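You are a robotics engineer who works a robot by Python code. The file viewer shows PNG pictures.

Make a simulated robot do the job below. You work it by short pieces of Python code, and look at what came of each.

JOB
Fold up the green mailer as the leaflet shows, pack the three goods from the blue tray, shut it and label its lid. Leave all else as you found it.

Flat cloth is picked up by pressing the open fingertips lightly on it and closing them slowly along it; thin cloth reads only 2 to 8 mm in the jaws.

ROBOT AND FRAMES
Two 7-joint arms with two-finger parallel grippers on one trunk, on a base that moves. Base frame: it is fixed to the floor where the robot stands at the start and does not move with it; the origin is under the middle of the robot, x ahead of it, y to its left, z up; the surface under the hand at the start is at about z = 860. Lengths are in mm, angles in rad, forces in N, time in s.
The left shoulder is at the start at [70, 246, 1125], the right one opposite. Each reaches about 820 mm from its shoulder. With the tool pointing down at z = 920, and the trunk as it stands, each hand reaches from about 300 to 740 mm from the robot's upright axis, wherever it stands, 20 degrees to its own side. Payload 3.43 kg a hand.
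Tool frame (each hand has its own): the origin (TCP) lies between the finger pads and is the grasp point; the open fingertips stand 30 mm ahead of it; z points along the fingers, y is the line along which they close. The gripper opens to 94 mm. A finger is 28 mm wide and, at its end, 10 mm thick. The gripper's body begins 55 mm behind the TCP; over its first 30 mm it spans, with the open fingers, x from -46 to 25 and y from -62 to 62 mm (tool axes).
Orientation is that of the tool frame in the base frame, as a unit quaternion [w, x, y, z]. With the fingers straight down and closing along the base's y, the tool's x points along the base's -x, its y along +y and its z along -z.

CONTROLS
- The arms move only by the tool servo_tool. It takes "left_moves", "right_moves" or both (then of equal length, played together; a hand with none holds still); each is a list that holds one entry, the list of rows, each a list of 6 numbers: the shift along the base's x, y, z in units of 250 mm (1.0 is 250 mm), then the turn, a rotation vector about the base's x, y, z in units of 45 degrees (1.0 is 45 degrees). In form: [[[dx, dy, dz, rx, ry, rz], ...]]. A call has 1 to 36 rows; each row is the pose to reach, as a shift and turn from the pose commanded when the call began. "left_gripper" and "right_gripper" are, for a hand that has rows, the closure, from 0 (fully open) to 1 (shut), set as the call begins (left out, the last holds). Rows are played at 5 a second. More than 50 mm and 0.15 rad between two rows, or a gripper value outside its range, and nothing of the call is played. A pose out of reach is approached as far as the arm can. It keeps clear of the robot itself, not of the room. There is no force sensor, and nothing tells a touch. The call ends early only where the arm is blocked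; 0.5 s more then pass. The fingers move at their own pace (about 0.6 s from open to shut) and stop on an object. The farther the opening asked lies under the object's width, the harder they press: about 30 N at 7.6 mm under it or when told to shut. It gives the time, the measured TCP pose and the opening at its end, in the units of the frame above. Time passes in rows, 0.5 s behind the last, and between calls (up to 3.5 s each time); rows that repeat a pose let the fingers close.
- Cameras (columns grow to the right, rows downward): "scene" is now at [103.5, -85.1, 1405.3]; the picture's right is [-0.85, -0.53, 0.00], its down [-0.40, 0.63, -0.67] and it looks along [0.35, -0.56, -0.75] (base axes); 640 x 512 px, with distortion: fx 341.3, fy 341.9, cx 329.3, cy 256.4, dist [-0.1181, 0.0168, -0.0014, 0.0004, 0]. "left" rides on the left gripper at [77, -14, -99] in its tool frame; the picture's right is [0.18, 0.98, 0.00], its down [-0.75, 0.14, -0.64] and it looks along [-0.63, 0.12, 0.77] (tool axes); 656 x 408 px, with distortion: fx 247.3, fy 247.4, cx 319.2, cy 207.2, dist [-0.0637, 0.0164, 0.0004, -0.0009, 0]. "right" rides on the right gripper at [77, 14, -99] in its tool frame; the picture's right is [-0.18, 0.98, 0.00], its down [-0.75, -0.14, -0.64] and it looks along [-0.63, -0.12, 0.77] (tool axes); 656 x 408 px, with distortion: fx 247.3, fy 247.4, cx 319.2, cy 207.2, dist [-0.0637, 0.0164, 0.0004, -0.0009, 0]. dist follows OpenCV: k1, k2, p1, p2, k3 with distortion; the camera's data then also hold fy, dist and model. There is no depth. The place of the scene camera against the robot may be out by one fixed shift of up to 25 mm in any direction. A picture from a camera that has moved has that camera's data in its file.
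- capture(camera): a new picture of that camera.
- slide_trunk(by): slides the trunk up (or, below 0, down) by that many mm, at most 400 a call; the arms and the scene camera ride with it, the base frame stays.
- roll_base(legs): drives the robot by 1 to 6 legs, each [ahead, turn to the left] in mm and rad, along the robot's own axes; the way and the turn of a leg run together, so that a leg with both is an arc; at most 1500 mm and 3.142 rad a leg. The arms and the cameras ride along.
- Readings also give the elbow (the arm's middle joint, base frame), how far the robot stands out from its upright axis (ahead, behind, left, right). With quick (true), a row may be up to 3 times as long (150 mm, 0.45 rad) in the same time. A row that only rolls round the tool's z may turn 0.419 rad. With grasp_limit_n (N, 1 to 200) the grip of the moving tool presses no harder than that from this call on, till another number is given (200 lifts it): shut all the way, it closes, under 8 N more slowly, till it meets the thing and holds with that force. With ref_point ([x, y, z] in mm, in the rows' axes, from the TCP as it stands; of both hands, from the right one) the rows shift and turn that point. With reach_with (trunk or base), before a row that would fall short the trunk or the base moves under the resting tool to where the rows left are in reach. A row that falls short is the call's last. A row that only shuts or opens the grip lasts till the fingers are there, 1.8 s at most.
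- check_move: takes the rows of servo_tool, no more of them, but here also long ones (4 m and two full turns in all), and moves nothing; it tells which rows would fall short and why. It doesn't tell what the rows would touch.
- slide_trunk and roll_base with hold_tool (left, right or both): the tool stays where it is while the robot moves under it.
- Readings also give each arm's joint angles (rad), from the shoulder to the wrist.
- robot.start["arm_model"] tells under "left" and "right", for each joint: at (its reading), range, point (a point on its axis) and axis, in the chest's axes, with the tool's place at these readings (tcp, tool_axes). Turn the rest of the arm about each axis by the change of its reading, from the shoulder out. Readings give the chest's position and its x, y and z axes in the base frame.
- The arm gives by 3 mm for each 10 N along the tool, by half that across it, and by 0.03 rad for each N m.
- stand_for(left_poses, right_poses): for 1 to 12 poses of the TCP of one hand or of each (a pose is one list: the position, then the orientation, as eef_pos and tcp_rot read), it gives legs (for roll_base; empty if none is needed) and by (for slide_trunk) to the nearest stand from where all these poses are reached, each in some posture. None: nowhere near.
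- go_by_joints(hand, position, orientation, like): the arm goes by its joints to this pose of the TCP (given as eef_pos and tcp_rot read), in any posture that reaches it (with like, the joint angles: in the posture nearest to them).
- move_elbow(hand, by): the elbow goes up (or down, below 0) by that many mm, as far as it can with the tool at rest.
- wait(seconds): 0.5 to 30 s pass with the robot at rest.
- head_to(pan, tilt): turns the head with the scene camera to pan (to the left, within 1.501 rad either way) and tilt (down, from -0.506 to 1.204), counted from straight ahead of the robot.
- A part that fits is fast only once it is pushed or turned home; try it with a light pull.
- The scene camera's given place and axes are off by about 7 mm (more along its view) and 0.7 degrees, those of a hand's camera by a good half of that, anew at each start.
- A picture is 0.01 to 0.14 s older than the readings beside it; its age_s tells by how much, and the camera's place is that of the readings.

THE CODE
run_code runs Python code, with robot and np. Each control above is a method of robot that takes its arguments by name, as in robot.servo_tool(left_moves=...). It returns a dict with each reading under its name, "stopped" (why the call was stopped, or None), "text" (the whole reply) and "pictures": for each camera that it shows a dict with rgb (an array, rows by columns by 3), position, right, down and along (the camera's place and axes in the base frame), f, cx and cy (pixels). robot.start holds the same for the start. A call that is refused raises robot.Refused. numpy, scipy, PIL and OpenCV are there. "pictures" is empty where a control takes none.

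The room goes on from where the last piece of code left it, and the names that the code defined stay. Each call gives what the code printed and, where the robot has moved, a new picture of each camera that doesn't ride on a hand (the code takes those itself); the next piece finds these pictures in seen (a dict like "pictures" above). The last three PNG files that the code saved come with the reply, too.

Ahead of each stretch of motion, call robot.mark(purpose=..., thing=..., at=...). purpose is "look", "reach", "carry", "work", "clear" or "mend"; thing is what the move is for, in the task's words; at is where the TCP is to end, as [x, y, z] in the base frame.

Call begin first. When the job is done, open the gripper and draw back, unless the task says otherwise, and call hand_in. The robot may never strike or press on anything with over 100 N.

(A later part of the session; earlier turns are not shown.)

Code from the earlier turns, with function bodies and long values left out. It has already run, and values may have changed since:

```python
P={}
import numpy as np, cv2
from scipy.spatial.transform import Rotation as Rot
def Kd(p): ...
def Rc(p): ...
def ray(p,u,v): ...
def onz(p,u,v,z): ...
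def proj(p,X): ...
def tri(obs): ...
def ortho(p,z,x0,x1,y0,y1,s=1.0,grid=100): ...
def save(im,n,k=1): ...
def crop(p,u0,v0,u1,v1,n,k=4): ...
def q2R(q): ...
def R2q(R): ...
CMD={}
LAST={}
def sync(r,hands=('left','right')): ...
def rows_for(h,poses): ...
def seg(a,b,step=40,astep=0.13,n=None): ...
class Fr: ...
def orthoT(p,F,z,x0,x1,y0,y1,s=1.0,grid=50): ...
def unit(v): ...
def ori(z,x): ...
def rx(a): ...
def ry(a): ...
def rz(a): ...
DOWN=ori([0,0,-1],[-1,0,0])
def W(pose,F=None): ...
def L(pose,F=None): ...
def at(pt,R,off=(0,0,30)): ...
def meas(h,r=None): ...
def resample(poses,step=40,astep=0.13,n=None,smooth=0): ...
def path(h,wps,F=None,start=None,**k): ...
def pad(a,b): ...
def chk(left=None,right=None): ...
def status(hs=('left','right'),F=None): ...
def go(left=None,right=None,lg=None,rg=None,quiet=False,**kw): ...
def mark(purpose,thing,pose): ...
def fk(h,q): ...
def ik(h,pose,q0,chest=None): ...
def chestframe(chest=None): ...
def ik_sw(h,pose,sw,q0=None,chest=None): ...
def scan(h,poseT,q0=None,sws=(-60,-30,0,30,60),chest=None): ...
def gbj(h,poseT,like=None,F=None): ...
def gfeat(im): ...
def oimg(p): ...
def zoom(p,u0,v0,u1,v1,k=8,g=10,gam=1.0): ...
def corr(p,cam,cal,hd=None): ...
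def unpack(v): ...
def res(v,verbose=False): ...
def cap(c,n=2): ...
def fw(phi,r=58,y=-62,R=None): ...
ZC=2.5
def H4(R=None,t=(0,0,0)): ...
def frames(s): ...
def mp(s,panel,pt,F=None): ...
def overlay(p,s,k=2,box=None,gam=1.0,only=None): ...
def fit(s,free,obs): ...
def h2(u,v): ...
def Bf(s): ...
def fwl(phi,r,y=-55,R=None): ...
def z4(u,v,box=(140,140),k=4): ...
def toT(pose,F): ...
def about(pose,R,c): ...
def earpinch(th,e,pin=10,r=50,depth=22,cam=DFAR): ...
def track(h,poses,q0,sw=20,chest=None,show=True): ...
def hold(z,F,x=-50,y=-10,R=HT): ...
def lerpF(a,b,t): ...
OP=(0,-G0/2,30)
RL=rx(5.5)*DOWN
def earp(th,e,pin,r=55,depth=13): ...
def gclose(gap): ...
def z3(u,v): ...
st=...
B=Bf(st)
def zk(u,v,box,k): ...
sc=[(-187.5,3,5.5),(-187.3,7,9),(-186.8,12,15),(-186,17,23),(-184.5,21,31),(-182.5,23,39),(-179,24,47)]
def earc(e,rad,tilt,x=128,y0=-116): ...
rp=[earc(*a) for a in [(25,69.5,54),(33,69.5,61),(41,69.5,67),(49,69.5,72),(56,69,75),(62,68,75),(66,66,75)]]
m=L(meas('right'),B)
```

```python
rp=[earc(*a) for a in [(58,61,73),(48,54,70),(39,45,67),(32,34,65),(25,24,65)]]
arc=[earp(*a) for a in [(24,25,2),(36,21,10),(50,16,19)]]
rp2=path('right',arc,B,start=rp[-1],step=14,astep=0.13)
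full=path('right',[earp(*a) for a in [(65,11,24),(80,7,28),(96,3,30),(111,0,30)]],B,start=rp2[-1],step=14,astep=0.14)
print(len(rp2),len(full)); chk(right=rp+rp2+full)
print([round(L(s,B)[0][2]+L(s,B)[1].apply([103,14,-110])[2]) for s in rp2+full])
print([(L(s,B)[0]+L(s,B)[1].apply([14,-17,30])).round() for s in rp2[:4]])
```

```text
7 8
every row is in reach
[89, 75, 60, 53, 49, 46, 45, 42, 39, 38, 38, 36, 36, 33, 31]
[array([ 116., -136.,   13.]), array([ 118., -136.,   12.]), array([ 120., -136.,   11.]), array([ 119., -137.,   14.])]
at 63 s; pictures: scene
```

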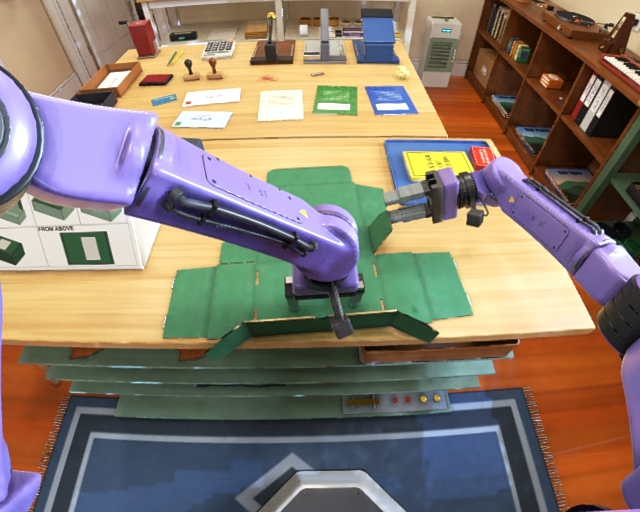

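```python
mark('work','back wall of the green mailer',rp2[-1])
ok=go(right=rp,quiet=True)
if ok: go(right=rp2,rg=gclose(13))
P['g7r']=cap('right'); P['g7s']=cap('scene')
s=dict(st,ebr=10,b=45)
save(overlay(P['g7r'],s),'r.png'); save(overlay(P['g7s'],s,3,(120,80,520,400)),'s.png')
```

```text
t 66.3 chest [-526.1   -6.   271. ]
left tcp [-70.4  -6.3  35.9] err [ 2.9  0.1 10.6] aerr [0.1 0.3 1.1] z [ 0.2   0.01 -0.98] gap 93.8 q [ 2.28  0.03  0.74  1.86 -0.9  -0.86  1.71] elb [-212.  219.  437.]
right tcp [  77.1 -157.9   56.8] err [ 1.3 -7.4 -2.6] aerr [-1.   0.2 -1.3] z [-0.02  0.9  -0.43] gap 15.9 q [ 1.17  0.66  1.87  1.08 -0.32 -1.45 -0.35] elb [-239. -417.  178.]
at 66 s; pictures: scene, r.png, s.png
```

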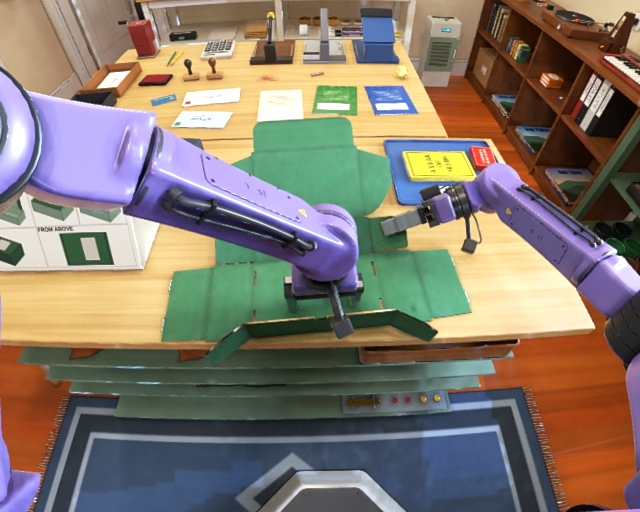

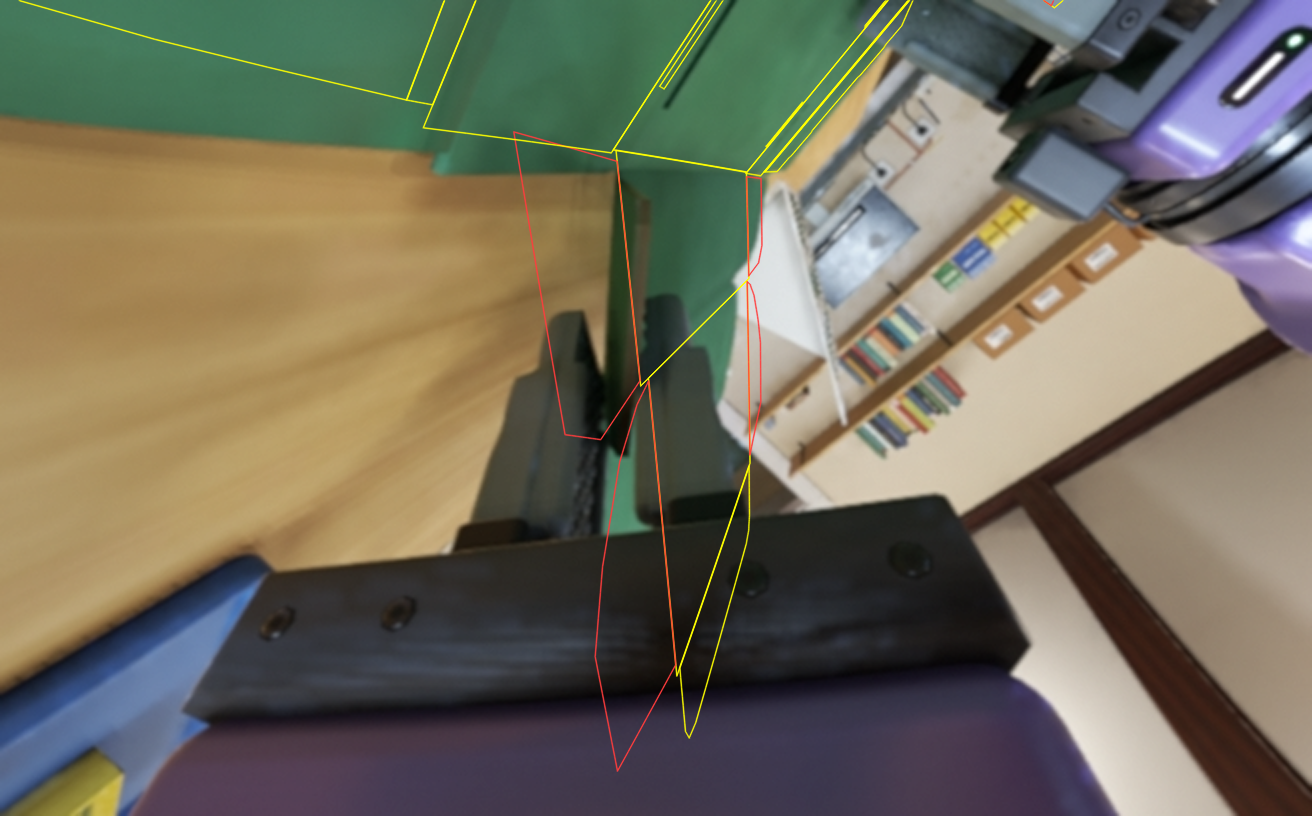

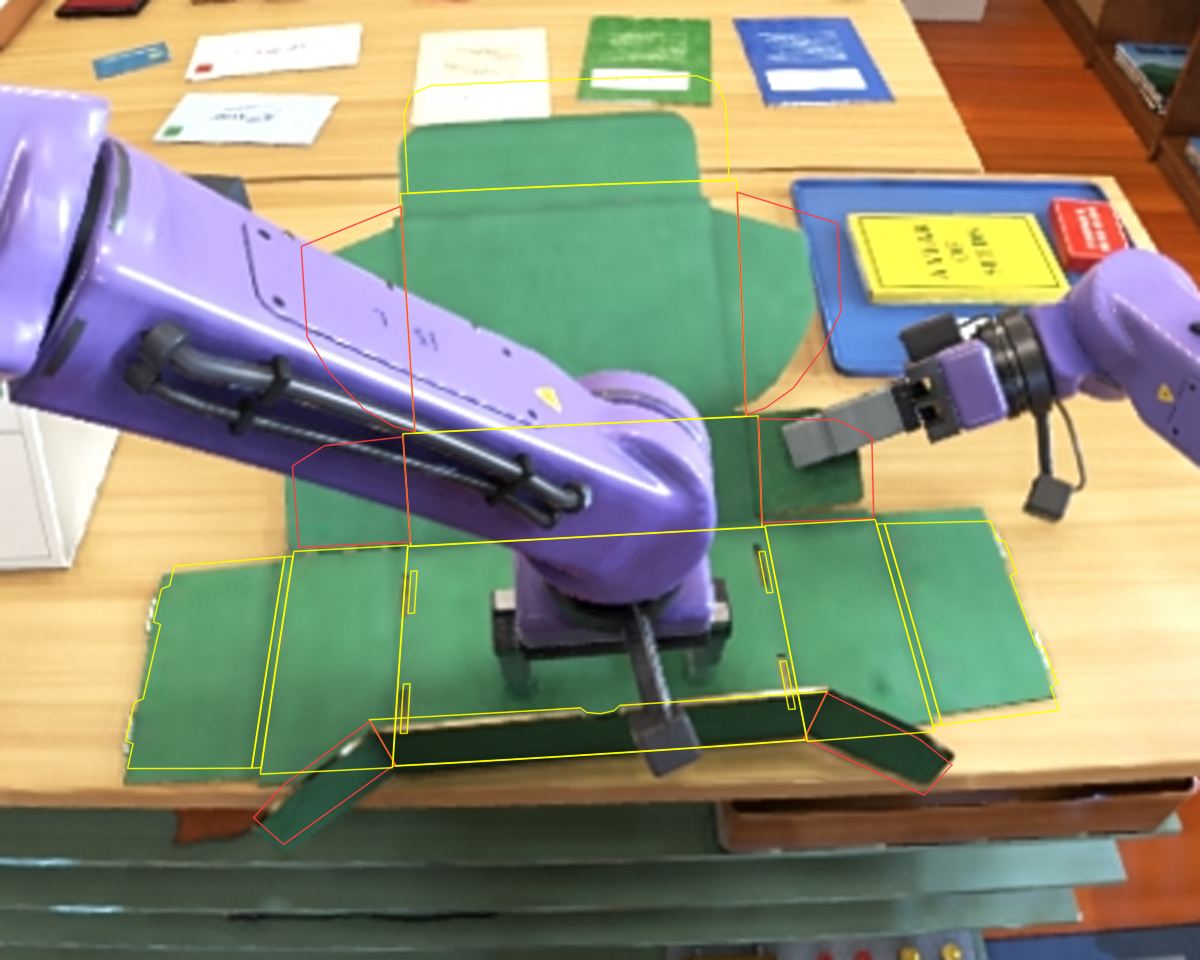

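```python
bx=(120,80)
def zs(u,v): return zk(u,v,bx,3)
S_=P['g7s']; R_=P['g7r']
s7=fit(dict(st,b=35,ebr=28),['x','y','yaw','pitch','roll','z','b','lid','ebr'],[(S_,'il',(-73,74,1),zs(126,783)),(S_,'il',(73,74,1),zs(162,576)),(S_,'ir',(-73,-74,1),zs(1052,699)),(S_,'ir',(73,-74,1),zs(983,509)),
 (S_,'f',(-74,117),zs(370,725)),(S_,'f',(-74,-117),zs(829,688)),(S_,'lid',(154,-109),zs(706,197)),(S_,'dr',(124,-66),zs(808,235)),(S_,'lid',(0,-109),zs(737,410)),(S_,'ebr',(3,-74),zs(862,501)),(S_,'ebl',(3,74),zs(287,550)),
 (R_,'base',(58.5,-113.7,1),h2(666,107)),(R_,'sr',(80,-76,0),h2(435,173)),(R_,'b',(0,-117),h2(616,172)),(R_,'b',(74,117),h2(738,281)),(R_,'ebr',(3,-72),h2(643,200))])
def toolpts(h,s,panel,gap=None):
    m=L(meas(h)); g=LAST[h+'_finger_gap']/2; Fi=np.linalg.inv(frames(s)[panel])
    for nm,o in [('low tip +x',(14,-g,29)),('low tip -x',(-14,-g,29)),('up tip +x',(14,g,29)),('up tip -x',(-14,g,29)),('low mid +x',(14,-g,-20)),('low mid -x',(-14,-g,-20)),('up mid +x',(14,g,-20)),('up mid -x',(-14,g,-20))]:
        print(nm,(Fi@np.r_[m[0]+m[1].apply(o),1])[:3].round(1))
toolpts('right',s7,'ebr')
save(overlay(R_,s7,4,(200,60,480,290),gam=0.7),'r.png'); save(overlay(S_,s7,3,(120,80,520,400)),'s.png')
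```

```text
{'x': -40.4, 'y': 4.4, 'yaw': 3.7, 'pitch': -1.5, 'roll': 0.4, 'z': 1.3, 'b': 32.7, 'lid': -3.4, 'ebr': 27.7} res [-0.6 -1.2  0.2 -1.7  0.5 -0.8 -0.7 -0.3  0.6  1.1 -0.2  0.1  1.4  0.5
 -0.3 -0.3 -1.3  0.4  0.7  0.4  0.9  0.1 -1.   1.6 -0.2  0.2  1.5 -1.5
  0.2 -2.3  0.  -0.1]
low tip +x [ 34.7 -32.3  -9.1]
low tip -x [ 61.2 -27.   -1.6]
up tip +x [ 30.8 -34.4   6.2]
up tip -x [ 57.2 -29.1  13.7]
low mid +x [ 45.3 -80.  -12.9]
low mid -x [ 71.7 -74.7  -5.4]
up mid +x [ 41.3 -82.1   2.4]
up mid -x [ 67.8 -76.8   9.9]
at 66 s; pictures: r.png, s.png
```

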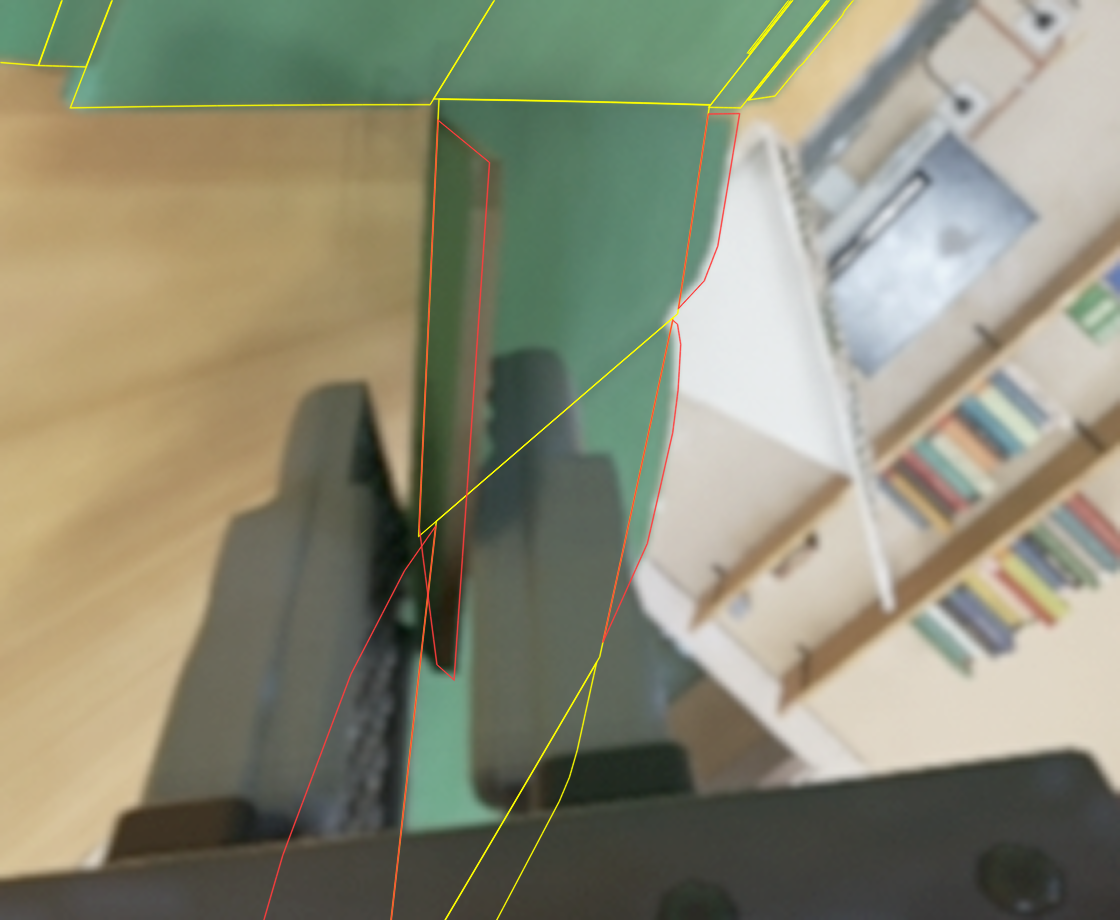

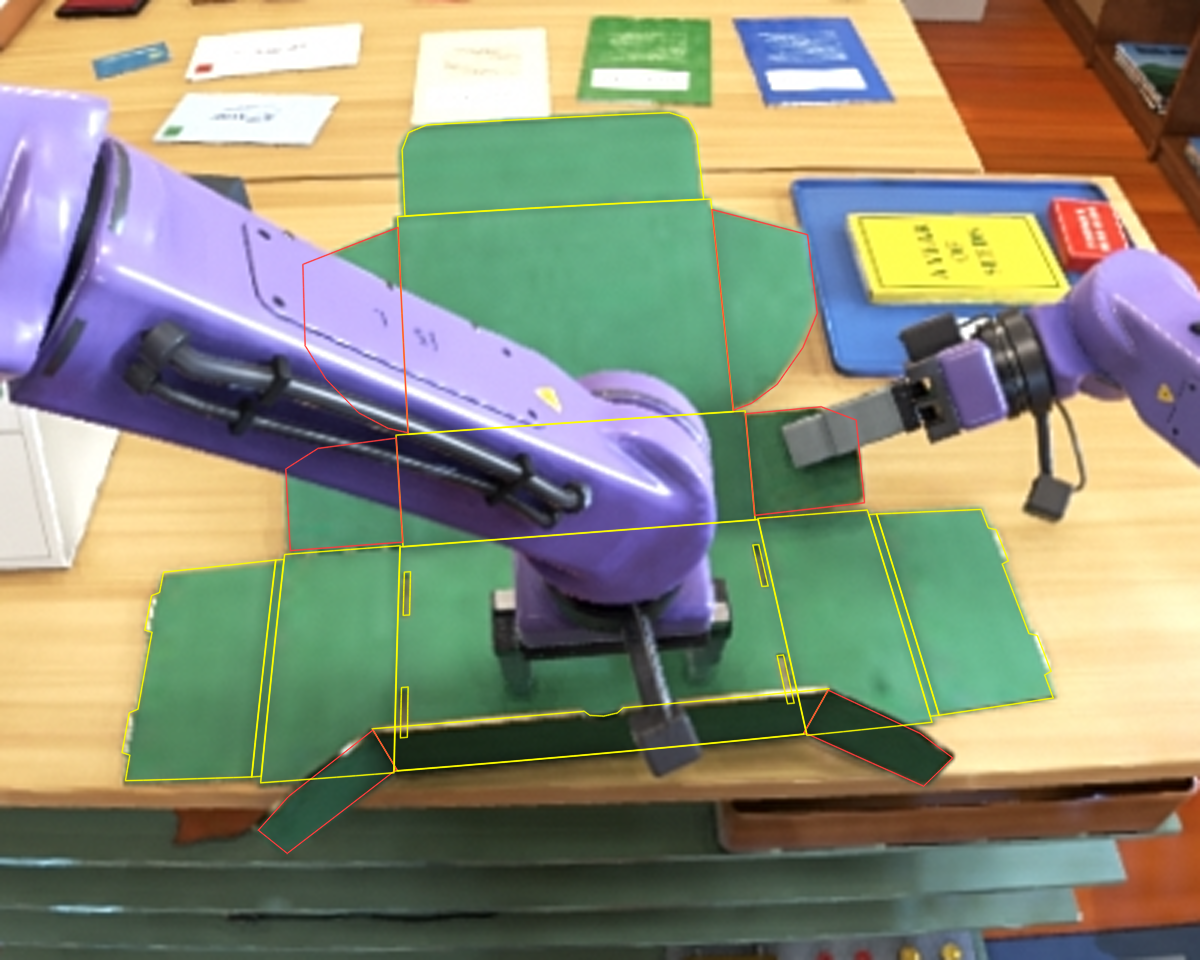

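```python
st=dict(s7,pitch=0,roll=0,z=0,lid=0); B=Bf(st)
def ep(th,e): return earp(th,e,32,r=49,depth=33)
rp=path('right',[ep(34,25)],B,step=6,astep=0.1)
up=path('right',[ep(*a) for a in [(45,22),(60,17),(75,11),(90,6),(106,2)]],B,start=rp[-1],step=14,astep=0.13)
print(len(rp),len(up)); chk(right=rp+up)
print([round(L(s,B)[0][2]+L(s,B)[1].apply([103,14,-110])[2]) for s in rp+up])
print([(L(s,B)[0]+L(s,B)[1].apply([14,-20,30])).round() for s in rp])
mark('mend','back wall of the green mailer',rp[-1])
go(right=rp,rg=gclose(20))
P['g8r']=cap('right'); P['g8s']=cap('scene')
s=dict(st,b=25,ebr=30)
save(overlay(P['g8r'],s,4,(200,30,480,290),gam=0.7),'r.png'); save(overlay(P['g8s'],s,3,(120,80,520,400)),'s.png')
```

```text
5 11
every row is in reach
[58, 70, 82, 94, 105, 97, 88, 79, 70, 61, 53, 47, 41, 37, 33, 31]
[array([ 111., -148.,   24.]), array([ 111., -151.,   23.]), array([ 111., -155.,   23.]), array([ 111., -158.,   22.]), array([ 110., -162.,   22.])]
t 67.9 chest [-528.4   -6.3  271.6]
left tcp [-72.   -6.5  34.4] err [ 1.2 -0.2  9.1] aerr [-0.1  0.2  0.7] z [ 0.2   0.01 -0.98] gap 93.8 q [ 2.28  0.03  0.74  1.86 -0.9  -0.86  1.71] elb [-213.  220.  440.]
right tcp [  87.1 -157.5   58. ] err [-2.2  0.1 -1.3] aerr [-0.4 -0.2  0. ] z [-0.29  0.75 -0.6 ] gap 19.9 q [ 1.37  0.34  1.69  0.55 -0.13 -2.01  0.08] elb [-184. -333.  212.]
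at 68 s; pictures: scene, r.png, s.png
```

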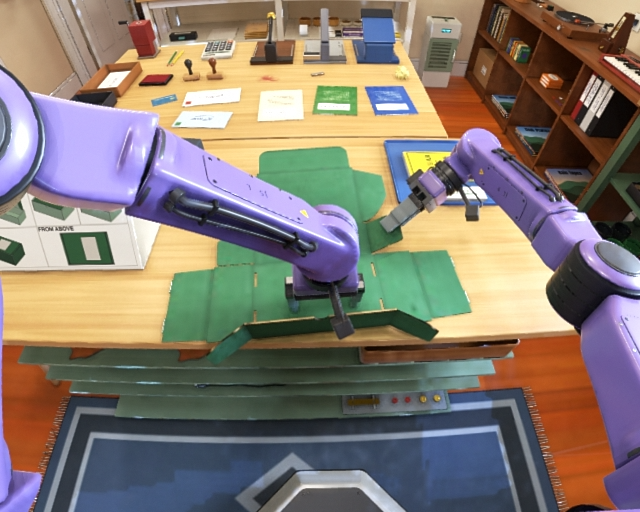

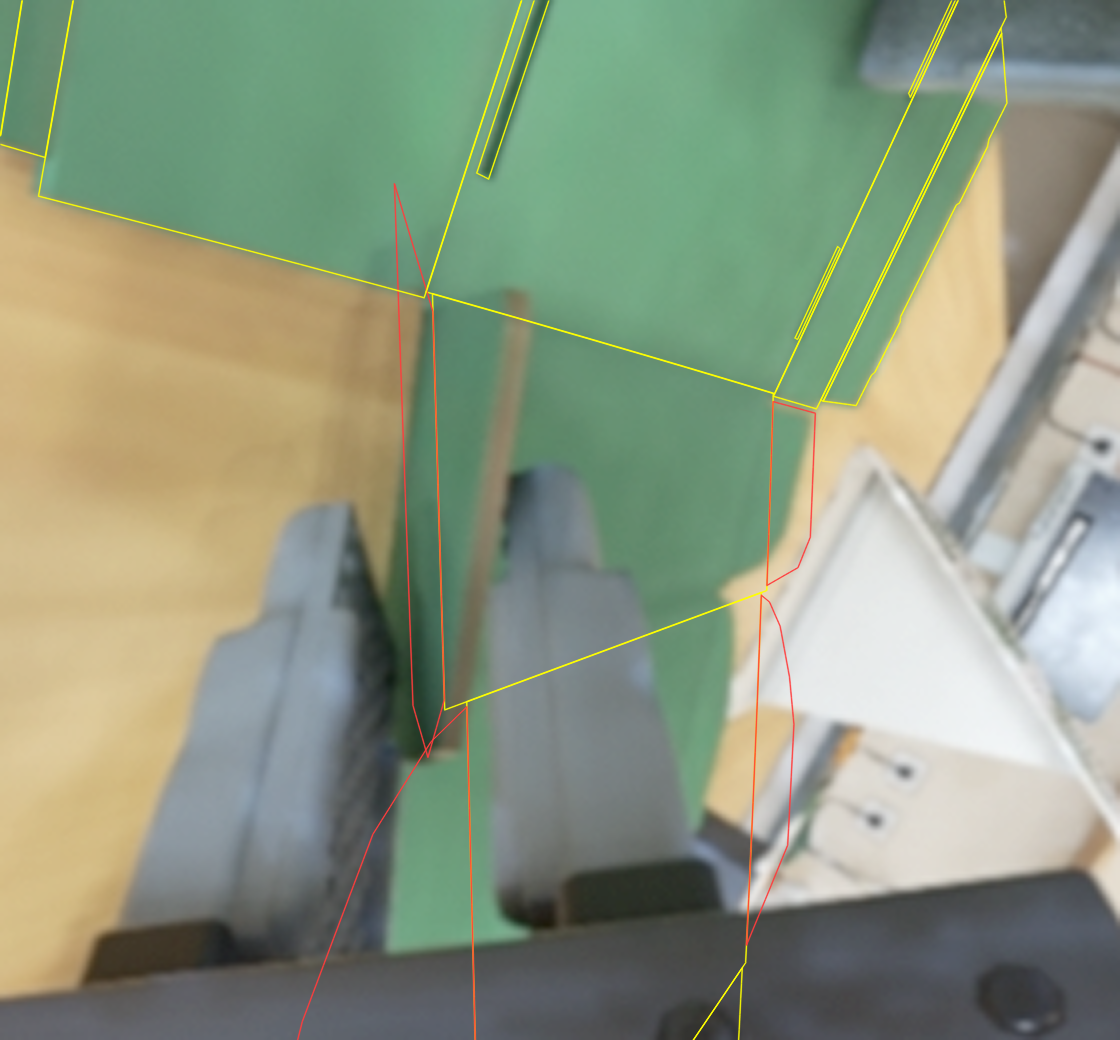

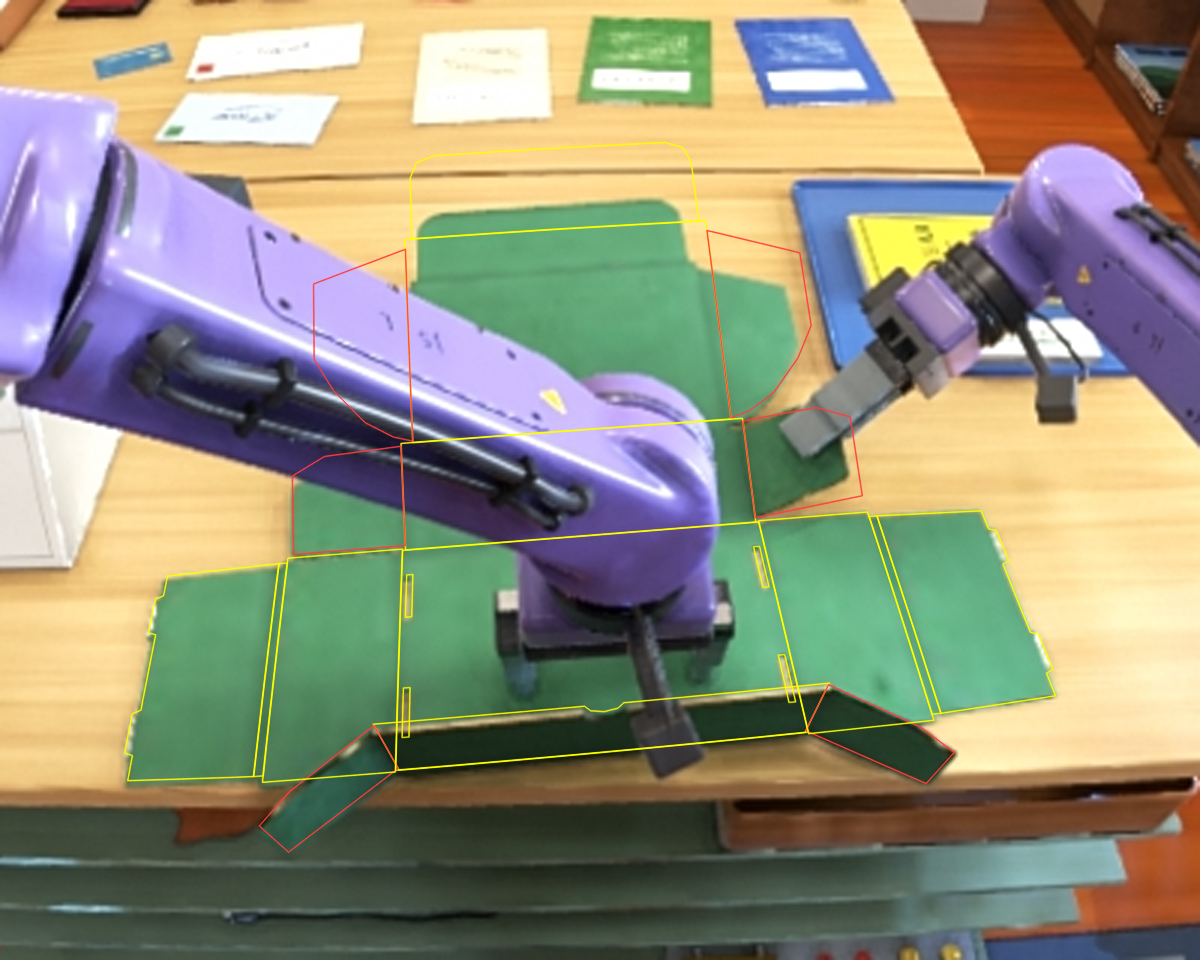

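```python
S_=P['g8s']; R_=P['g8r']; bb=(200,30)
s8=fit(dict(st,b=12,ebr=42),['x','y','yaw','b','lid','ebr'],[(S_,'il',(-73,74,1),zs(128,781)),(S_,'ir',(-73,-74,1),zs(1054,696)),(S_,'ir',(73,-74,1),zs(981,511)),
 (S_,'lid',(154,-109),zs(692,262)),(S_,'dr',(124,-66),zs(783,287)),(S_,'ebr',(3,-74),zs(848,474)),(S_,'ebl',(3,74),zs(293,554)),
 (R_,'base',(58.5,-113.7,1),zk(486,180,bb,4)),(R_,'sr',(80,-76,0),zk(36,196,bb,4)),(R_,'b',(74,117),zk(722,592,bb,4)),(R_,'ebr',(3,-72),zk(517,292,bb,4)),(R_,'ebr',(57,-74),zk(448,752,bb,4))])
toolpts('right',s8,'ebr')
print(); toolpts('right',dict(s8,b=34,ebr=25),'ebr',0)
```

```text
{'x': -40.2, 'y': 4.8, 'yaw': 3.7, 'b': 13.1, 'lid': -2.3, 'ebr': 41.1} res [-0.7 -0.7  0.3 -0.5 -0.1 -0.5  1.9  0.3  1.5  0.2  0.9  1.  -0.  -0.
  0.5 -0.4  1.2  0.2  1.5 -1.7  0.4 -0.7 -0.2  2.4]
low tip +x [ 29.7 -45.  -12.1]
low tip -x [ 54.1 -36.5  -1.3]
up tip +x [ 23.2 -49.6   6.1]
up tip -x [ 47.6 -41.1  17. ]
low mid +x [ 47.7 -90.3 -17.1]
low mid -x [ 72.1 -81.8  -6.3]
up mid +x [ 41.2 -94.9   1.1]
up mid -x [ 65.6 -86.4  11.9]

low tip +x [ 35.1 -41.6 -10. ]
low tip -x [ 58.8 -26.7  -9.9]
up tip +x [ 34.9 -41.5   9.9]
up tip -x [ 58.7 -26.6   9.9]
low mid +x [ 61.1 -83.   -9.7]
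low mid -x [ 84.8 -68.1  -9.6]
up mid +x [ 61.  -83.   10.2]
up mid -x [ 84.7 -68.   10.3]
at 68 s; pictures: none, as the robot has not moved
```

```python
st=dict(s8,lid=0); B=Bf(st)
def ep(th,e): return earp(th,e,32,r=44.5,depth=42)
rp=path('right',[ep(34,25)],B,n=2)
mark('work','back wall of the green mailer',rp[-1])
go(right=rp,quiet=True)
go(right=[rp[-1],W(ep(36,25),B)],rg=1)
P['g9r']=cap('right'); P['g9s']=cap('scene')
s=dict(st,b=36,ebr=25)
save(overlay(P['g9r'],s,4,(200,30,480,290),gam=0.7),'r.png'); save(overlay(P['g9s'],s,3,(120,80,520,400)),'s.png')
```

```text
t 70.7 chest [-528.1   -6.7  270.8]
left tcp [-70.8  -7.5  34.5] err [ 2.5 -1.2  9.2] aerr [-0.  -0.   0.7] z [ 0.21  0.01 -0.98] gap 94.3 q [ 2.28  0.02  0.74  1.86 -0.91 -0.86  1.71] elb [-216.  218.  435.]
right tcp [  81.6 -168.    61.1] err [-0.4 -2.2  0. ] aerr [ 0.1  0.8 -0.8] z [-0.26  0.76 -0.6 ] gap 4.6 q [ 1.37  0.44  1.68  0.7  -0.16 -1.92  0.07] elb [-195. -358.  214.]
at 71 s; pictures: scene, r.png, s.png
```

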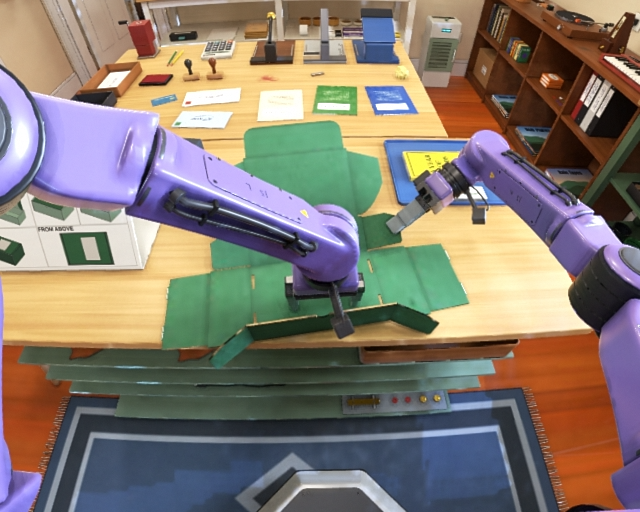

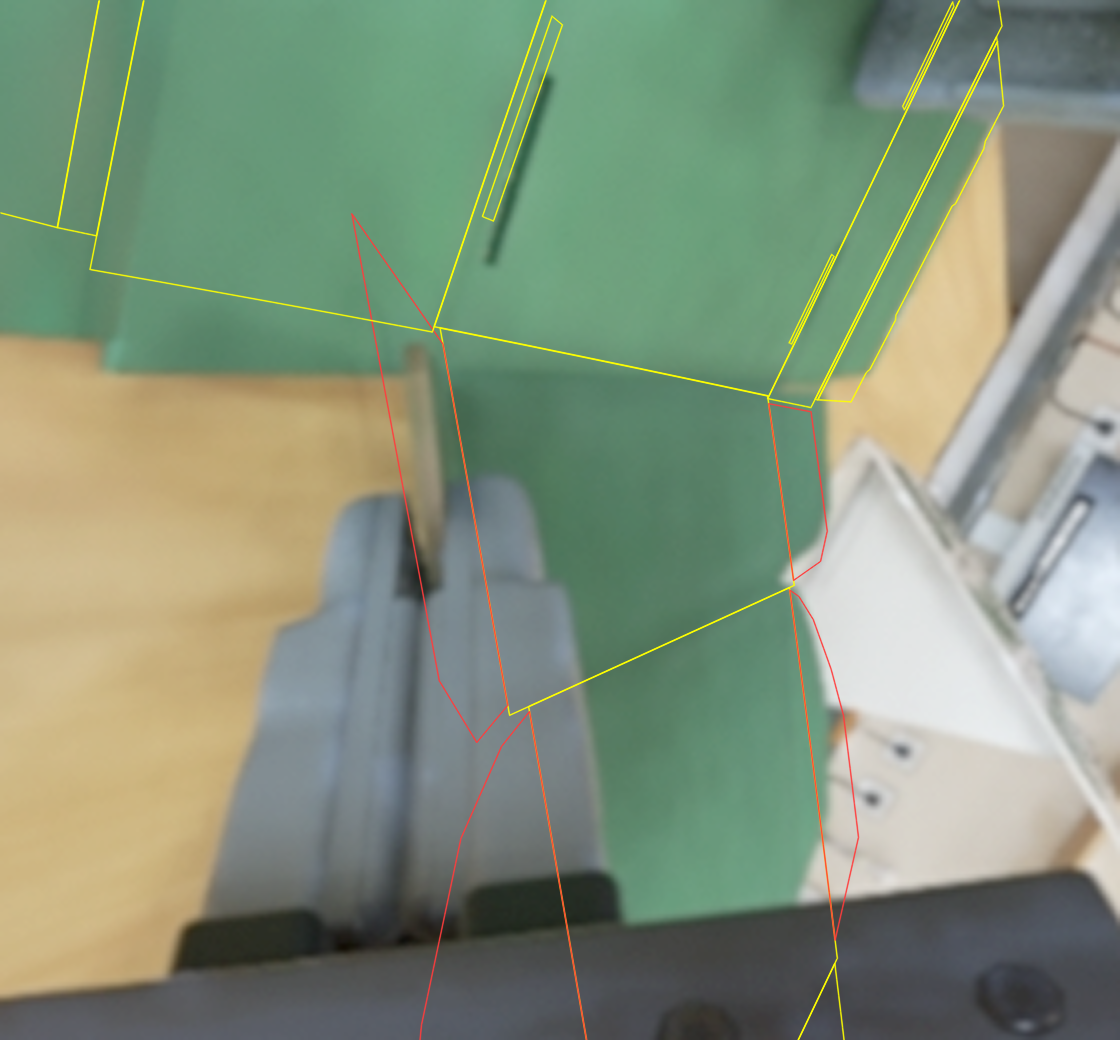

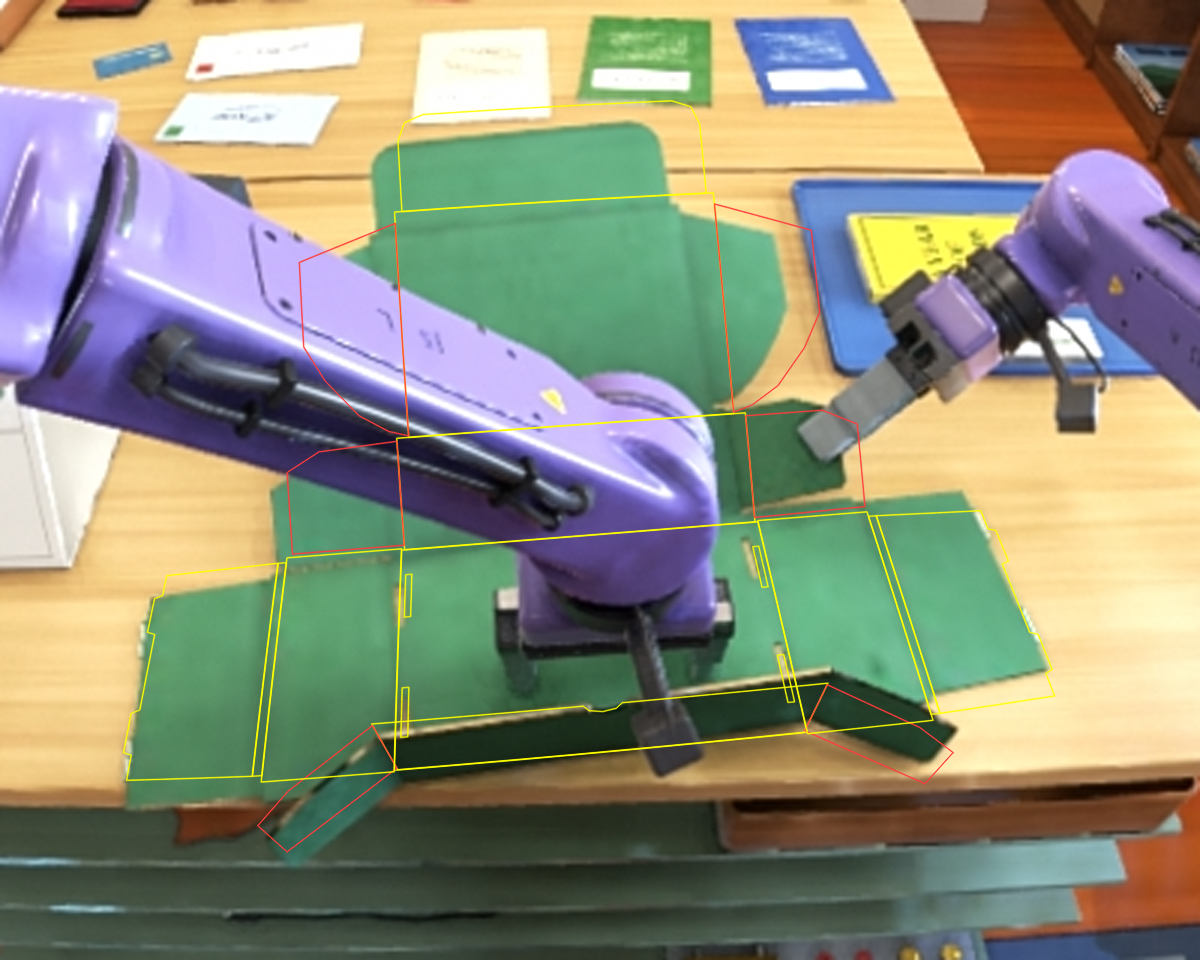

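```python
S_=P['g9s']; R_=P['g9r']
s9=fit(dict(st,b=32,ebr=28,yaw=6.5),['x','y','yaw','pitch','b','lid','ebr'],[(S_,'il',(-73,74,1),zs(126,807)),(S_,'ir',(-73,-74,1),zs(1047,669)),(S_,'ir',(73,-74,1),zs(962,491)),(S_,'il',(73,74,1),zs(150,598)),
 (S_,'lid',(154,-109),zs(674,199)),(S_,'dr',(124,-66),zs(773,235)),(S_,'ebr',(3,-74),zs(845,485)),(S_,'ebl',(57,74),zs(271,492)),(S_,'f',(-74,-117),zs(830,668)),
 (R_,'base',(58.5,-113.7,1),zk(491,266,bb,4)),(R_,'sr',(80,-76,0),zk(105,372,bb,4)),(R_,'b',(74,117),zk(780,578,bb,4)),(R_,'ebr',(3,-72),zk(415,346,bb,4))])
toolpts('right',s9,'ebr')
save(overlay(P['g9r'],s9,4,(200,30,480,290),gam=0.7),'r.png')
```

```text
{'x': -39.8, 'y': 6.8, 'yaw': 7.3, 'pitch': 1.0, 'b': 29.9, 'lid': 2.3, 'ebr': 31.4} res [-0.3 -0.7  0.5 -0.6  0.1  0.1  0.9 -0.2  1.8  1.2  0.9 -0.4  0.5  0.5
  0.8 -0.8  0.  -1.  -0.5  0.2  1.5 -0.   0.8 -2.8  0.1  0.6]
low tip +x [ 20.6 -63.7  -3.2]
low tip -x [ 45.8 -51.7  -0.7]
up tip +x [ 20.3 -64.    1.4]
up tip -x [ 45.5 -52.    3.9]
low mid +x [  41.9 -107.8   -4.7]
low mid -x [ 67.  -95.8  -2.2]
up mid +x [  41.6 -108.1   -0.2]
up mid -x [ 66.7 -96.1   2.4]
at 71 s; pictures: r.png
```

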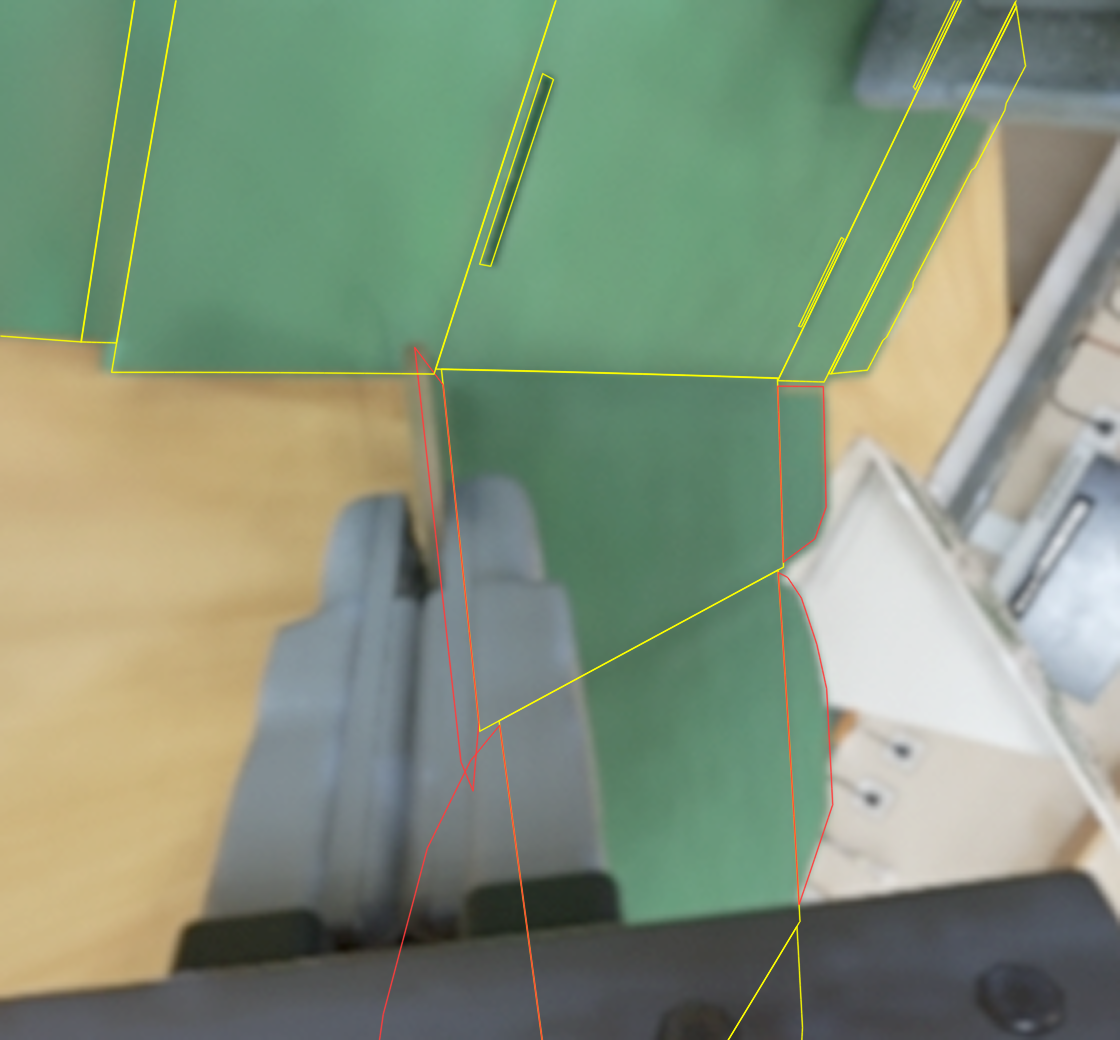

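```python
st=dict(s9,pitch=0,lid=0,b=30.5); B=Bf(st)
def M2p(M): return (M[:3,3].copy(),Rot.from_matrix(M[:3,:3]))
def p2M(p): return H4(p[1],p[0])
def grip(h,s,panel,use_meas=True): return np.linalg.inv(frames(s)[panel])@p2M(L(meas(h) if use_meas else CMD[h]))
def follow(G,s,panel): return W(M2p(frames(s)[panel]@G))
G=grip('right',st,'ebr')
keys=[follow(G,dict(st,b=b,ebr=e),'ebr') for b,e in [(31,31.4),(40,32),(50,35),(60,38),(72,42),(84,46)]]
up=resample([CMD['right']]+keys,step=14,astep=0.11)
print(len(up),[round(L(s,B)[0][2]+L(s,B)[1].apply([103,14,-110])[2]) for s in up])
c=L(CMD['left']); m=L(meas('left'))
lp=[W((m[0]+[0,0,4],c[1])),W((m[0]+[0,0,5],c[1]))]
up=[CMD['right']]+up
chk(lp,up)
mark('work','back wall of the green mailer',up[-1])
go(lp,up)
P['h1r']=cap('right'); P['h1s']=cap('scene')
s=dict(st,b=82,ebr=46)
save(overlay(P['h1r'],s,gam=0.7),'r.png'); save(overlay(P['h1s'],s,3,(120,80,520,400)),'s.png')
```

```text
9 [100, 94, 90, 82, 74, 63, 51, 37, 22]
every row is in reach
t 74.2 chest [-525.8   -6.7  274.1]
left tcp [-68.5  -8.1  44.7] err [ 2.3 -0.6  5.2] aerr [ 0.1  0.4 -0.1] z [ 0.2   0.01 -0.98] gap 94.4 q [ 2.29  0.04  0.75  1.86 -0.88 -0.88  1.68] elb [-213.  220.  444.]
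right tcp [   8.2 -165.6   55.1] err [-0.8 -1.   0.7] aerr [ 1.3  0.2 -0.5] z [ 0.48  0.72 -0.49] gap 2.2 q [ 1.08  1.14  1.77  1.94 -1.23 -0.48 -0.39] elb [-340. -509.  206.]
at 74 s; pictures: scene, r.png, s.png
```

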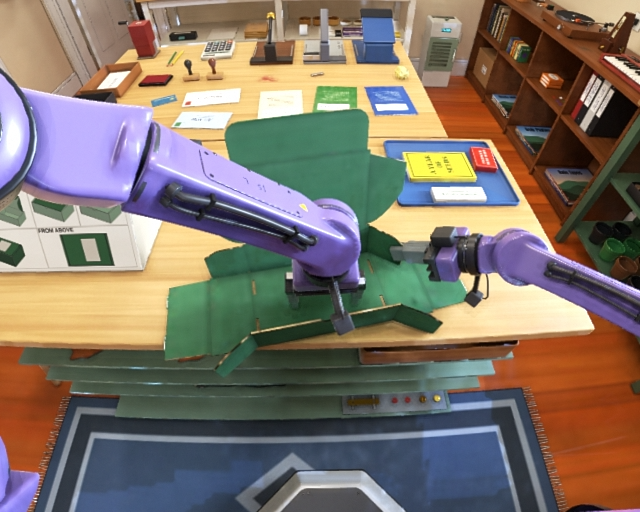

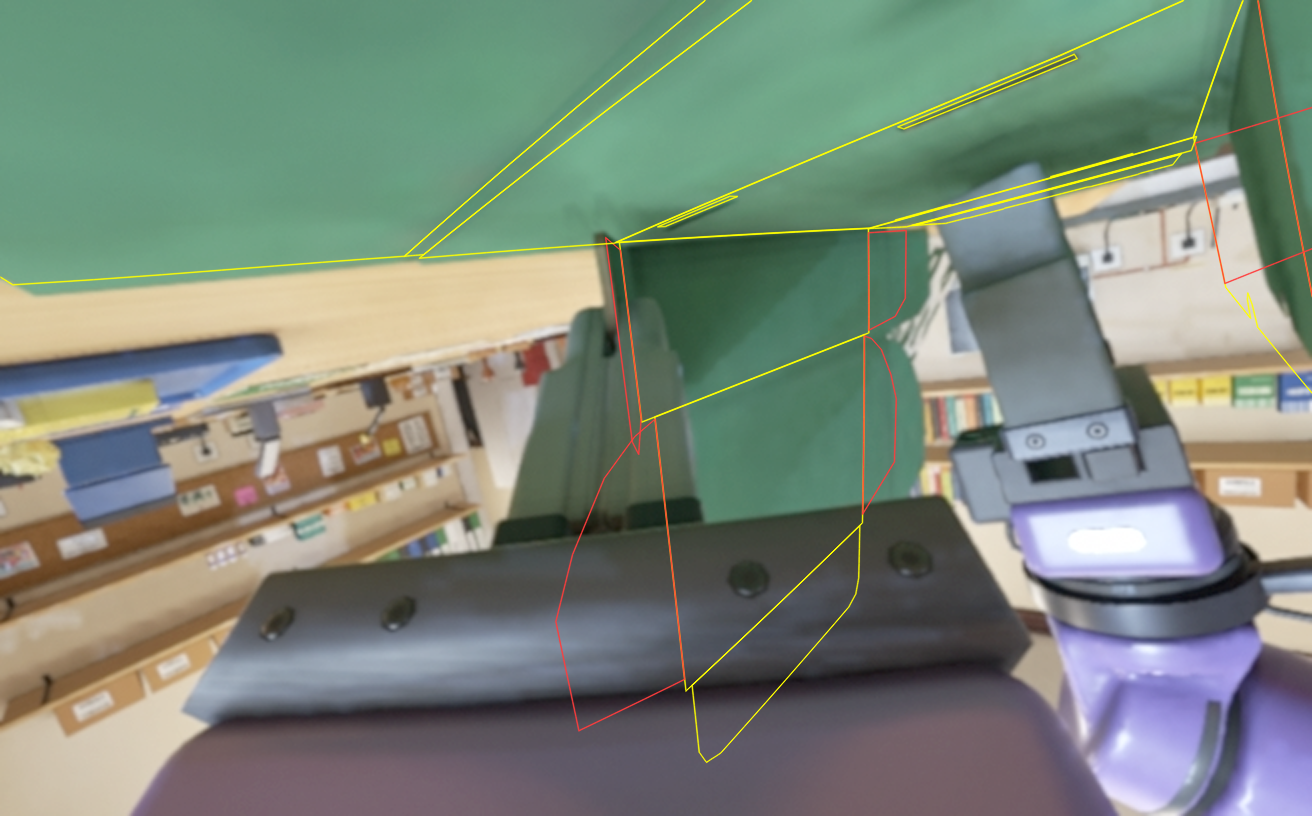

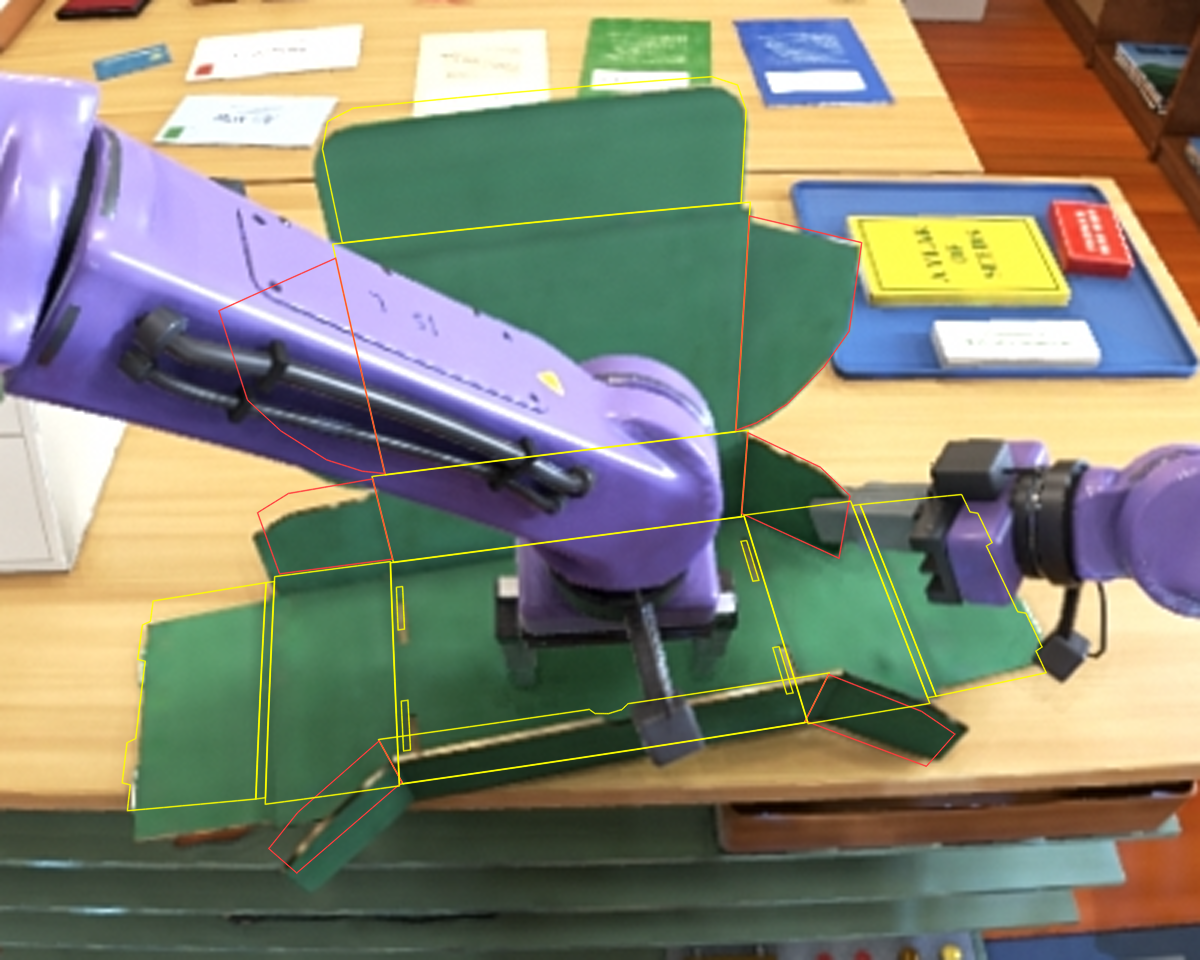

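```python
CMD['left']=meas('left')
S_=P['h1s']; R_=P['h1r']
s10=fit(dict(st,b=82,ebr=46,yaw=9.5),['x','y','yaw','pitch','b','lid','ebr','f'],[(S_,'il',(-73,74,1),zs(135,839)),(S_,'il',(73,74,1),zs(148,623)),
 (S_,'lid',(154,-109),zs(752,204)),(S_,'dr',(124,-66),zs(861,243)),(S_,'ebr',(3,-74),zs(840,556)),(S_,'ebl',(57,74),zs(254,535)),(S_,'f',(-74,-117),zs(842,672)),(S_,'f',(-74,117),zs(391,761)),(S_,'ebr',(3,0),zs(742,513)),
 (R_,'ir',(73,-74,1),h2(35,295)),(R_,'b',(0,-117),h2(620,243)),(R_,'ebr',(3,-72),h2(600,235))])
toolpts('right',s10,'ebr')
save(overlay(P['h1s'],s10,3,(120,80,520,400)),'s.png')
```

```text
{'x': -44.8, 'y': 3.3, 'yaw': 10.1, 'pitch': 0.0, 'b': 83.4, 'lid': 0.0, 'ebr': 46.9, 'f': 81.1} res [-0.2 -0.1  0.2  0.2 -1.2  1.  -0.7  0.2 -0.5  0.3  0.  -0.9  0.1  0.3
  0.8 -0.4 -0.8  0.1 -0.3  0.9  0.4 -0.7 -0.1 -0.1]
low tip +x [ 20.9 -64.8  -1.7]
low tip -x [ 46.3 -53.1  -0.5]
up tip +x [ 20.8 -64.9   0.5]
up tip -x [ 46.2 -53.1   1.7]
low mid +x [  41.5 -109.3   -2.3]
low mid -x [ 66.9 -97.6  -1.2]
up mid +x [ 4.140e+01 -1.093e+02 -1.000e-01]
up mid -x [ 66.8 -97.6   1. ]
at 74 s; pictures: s.png
```

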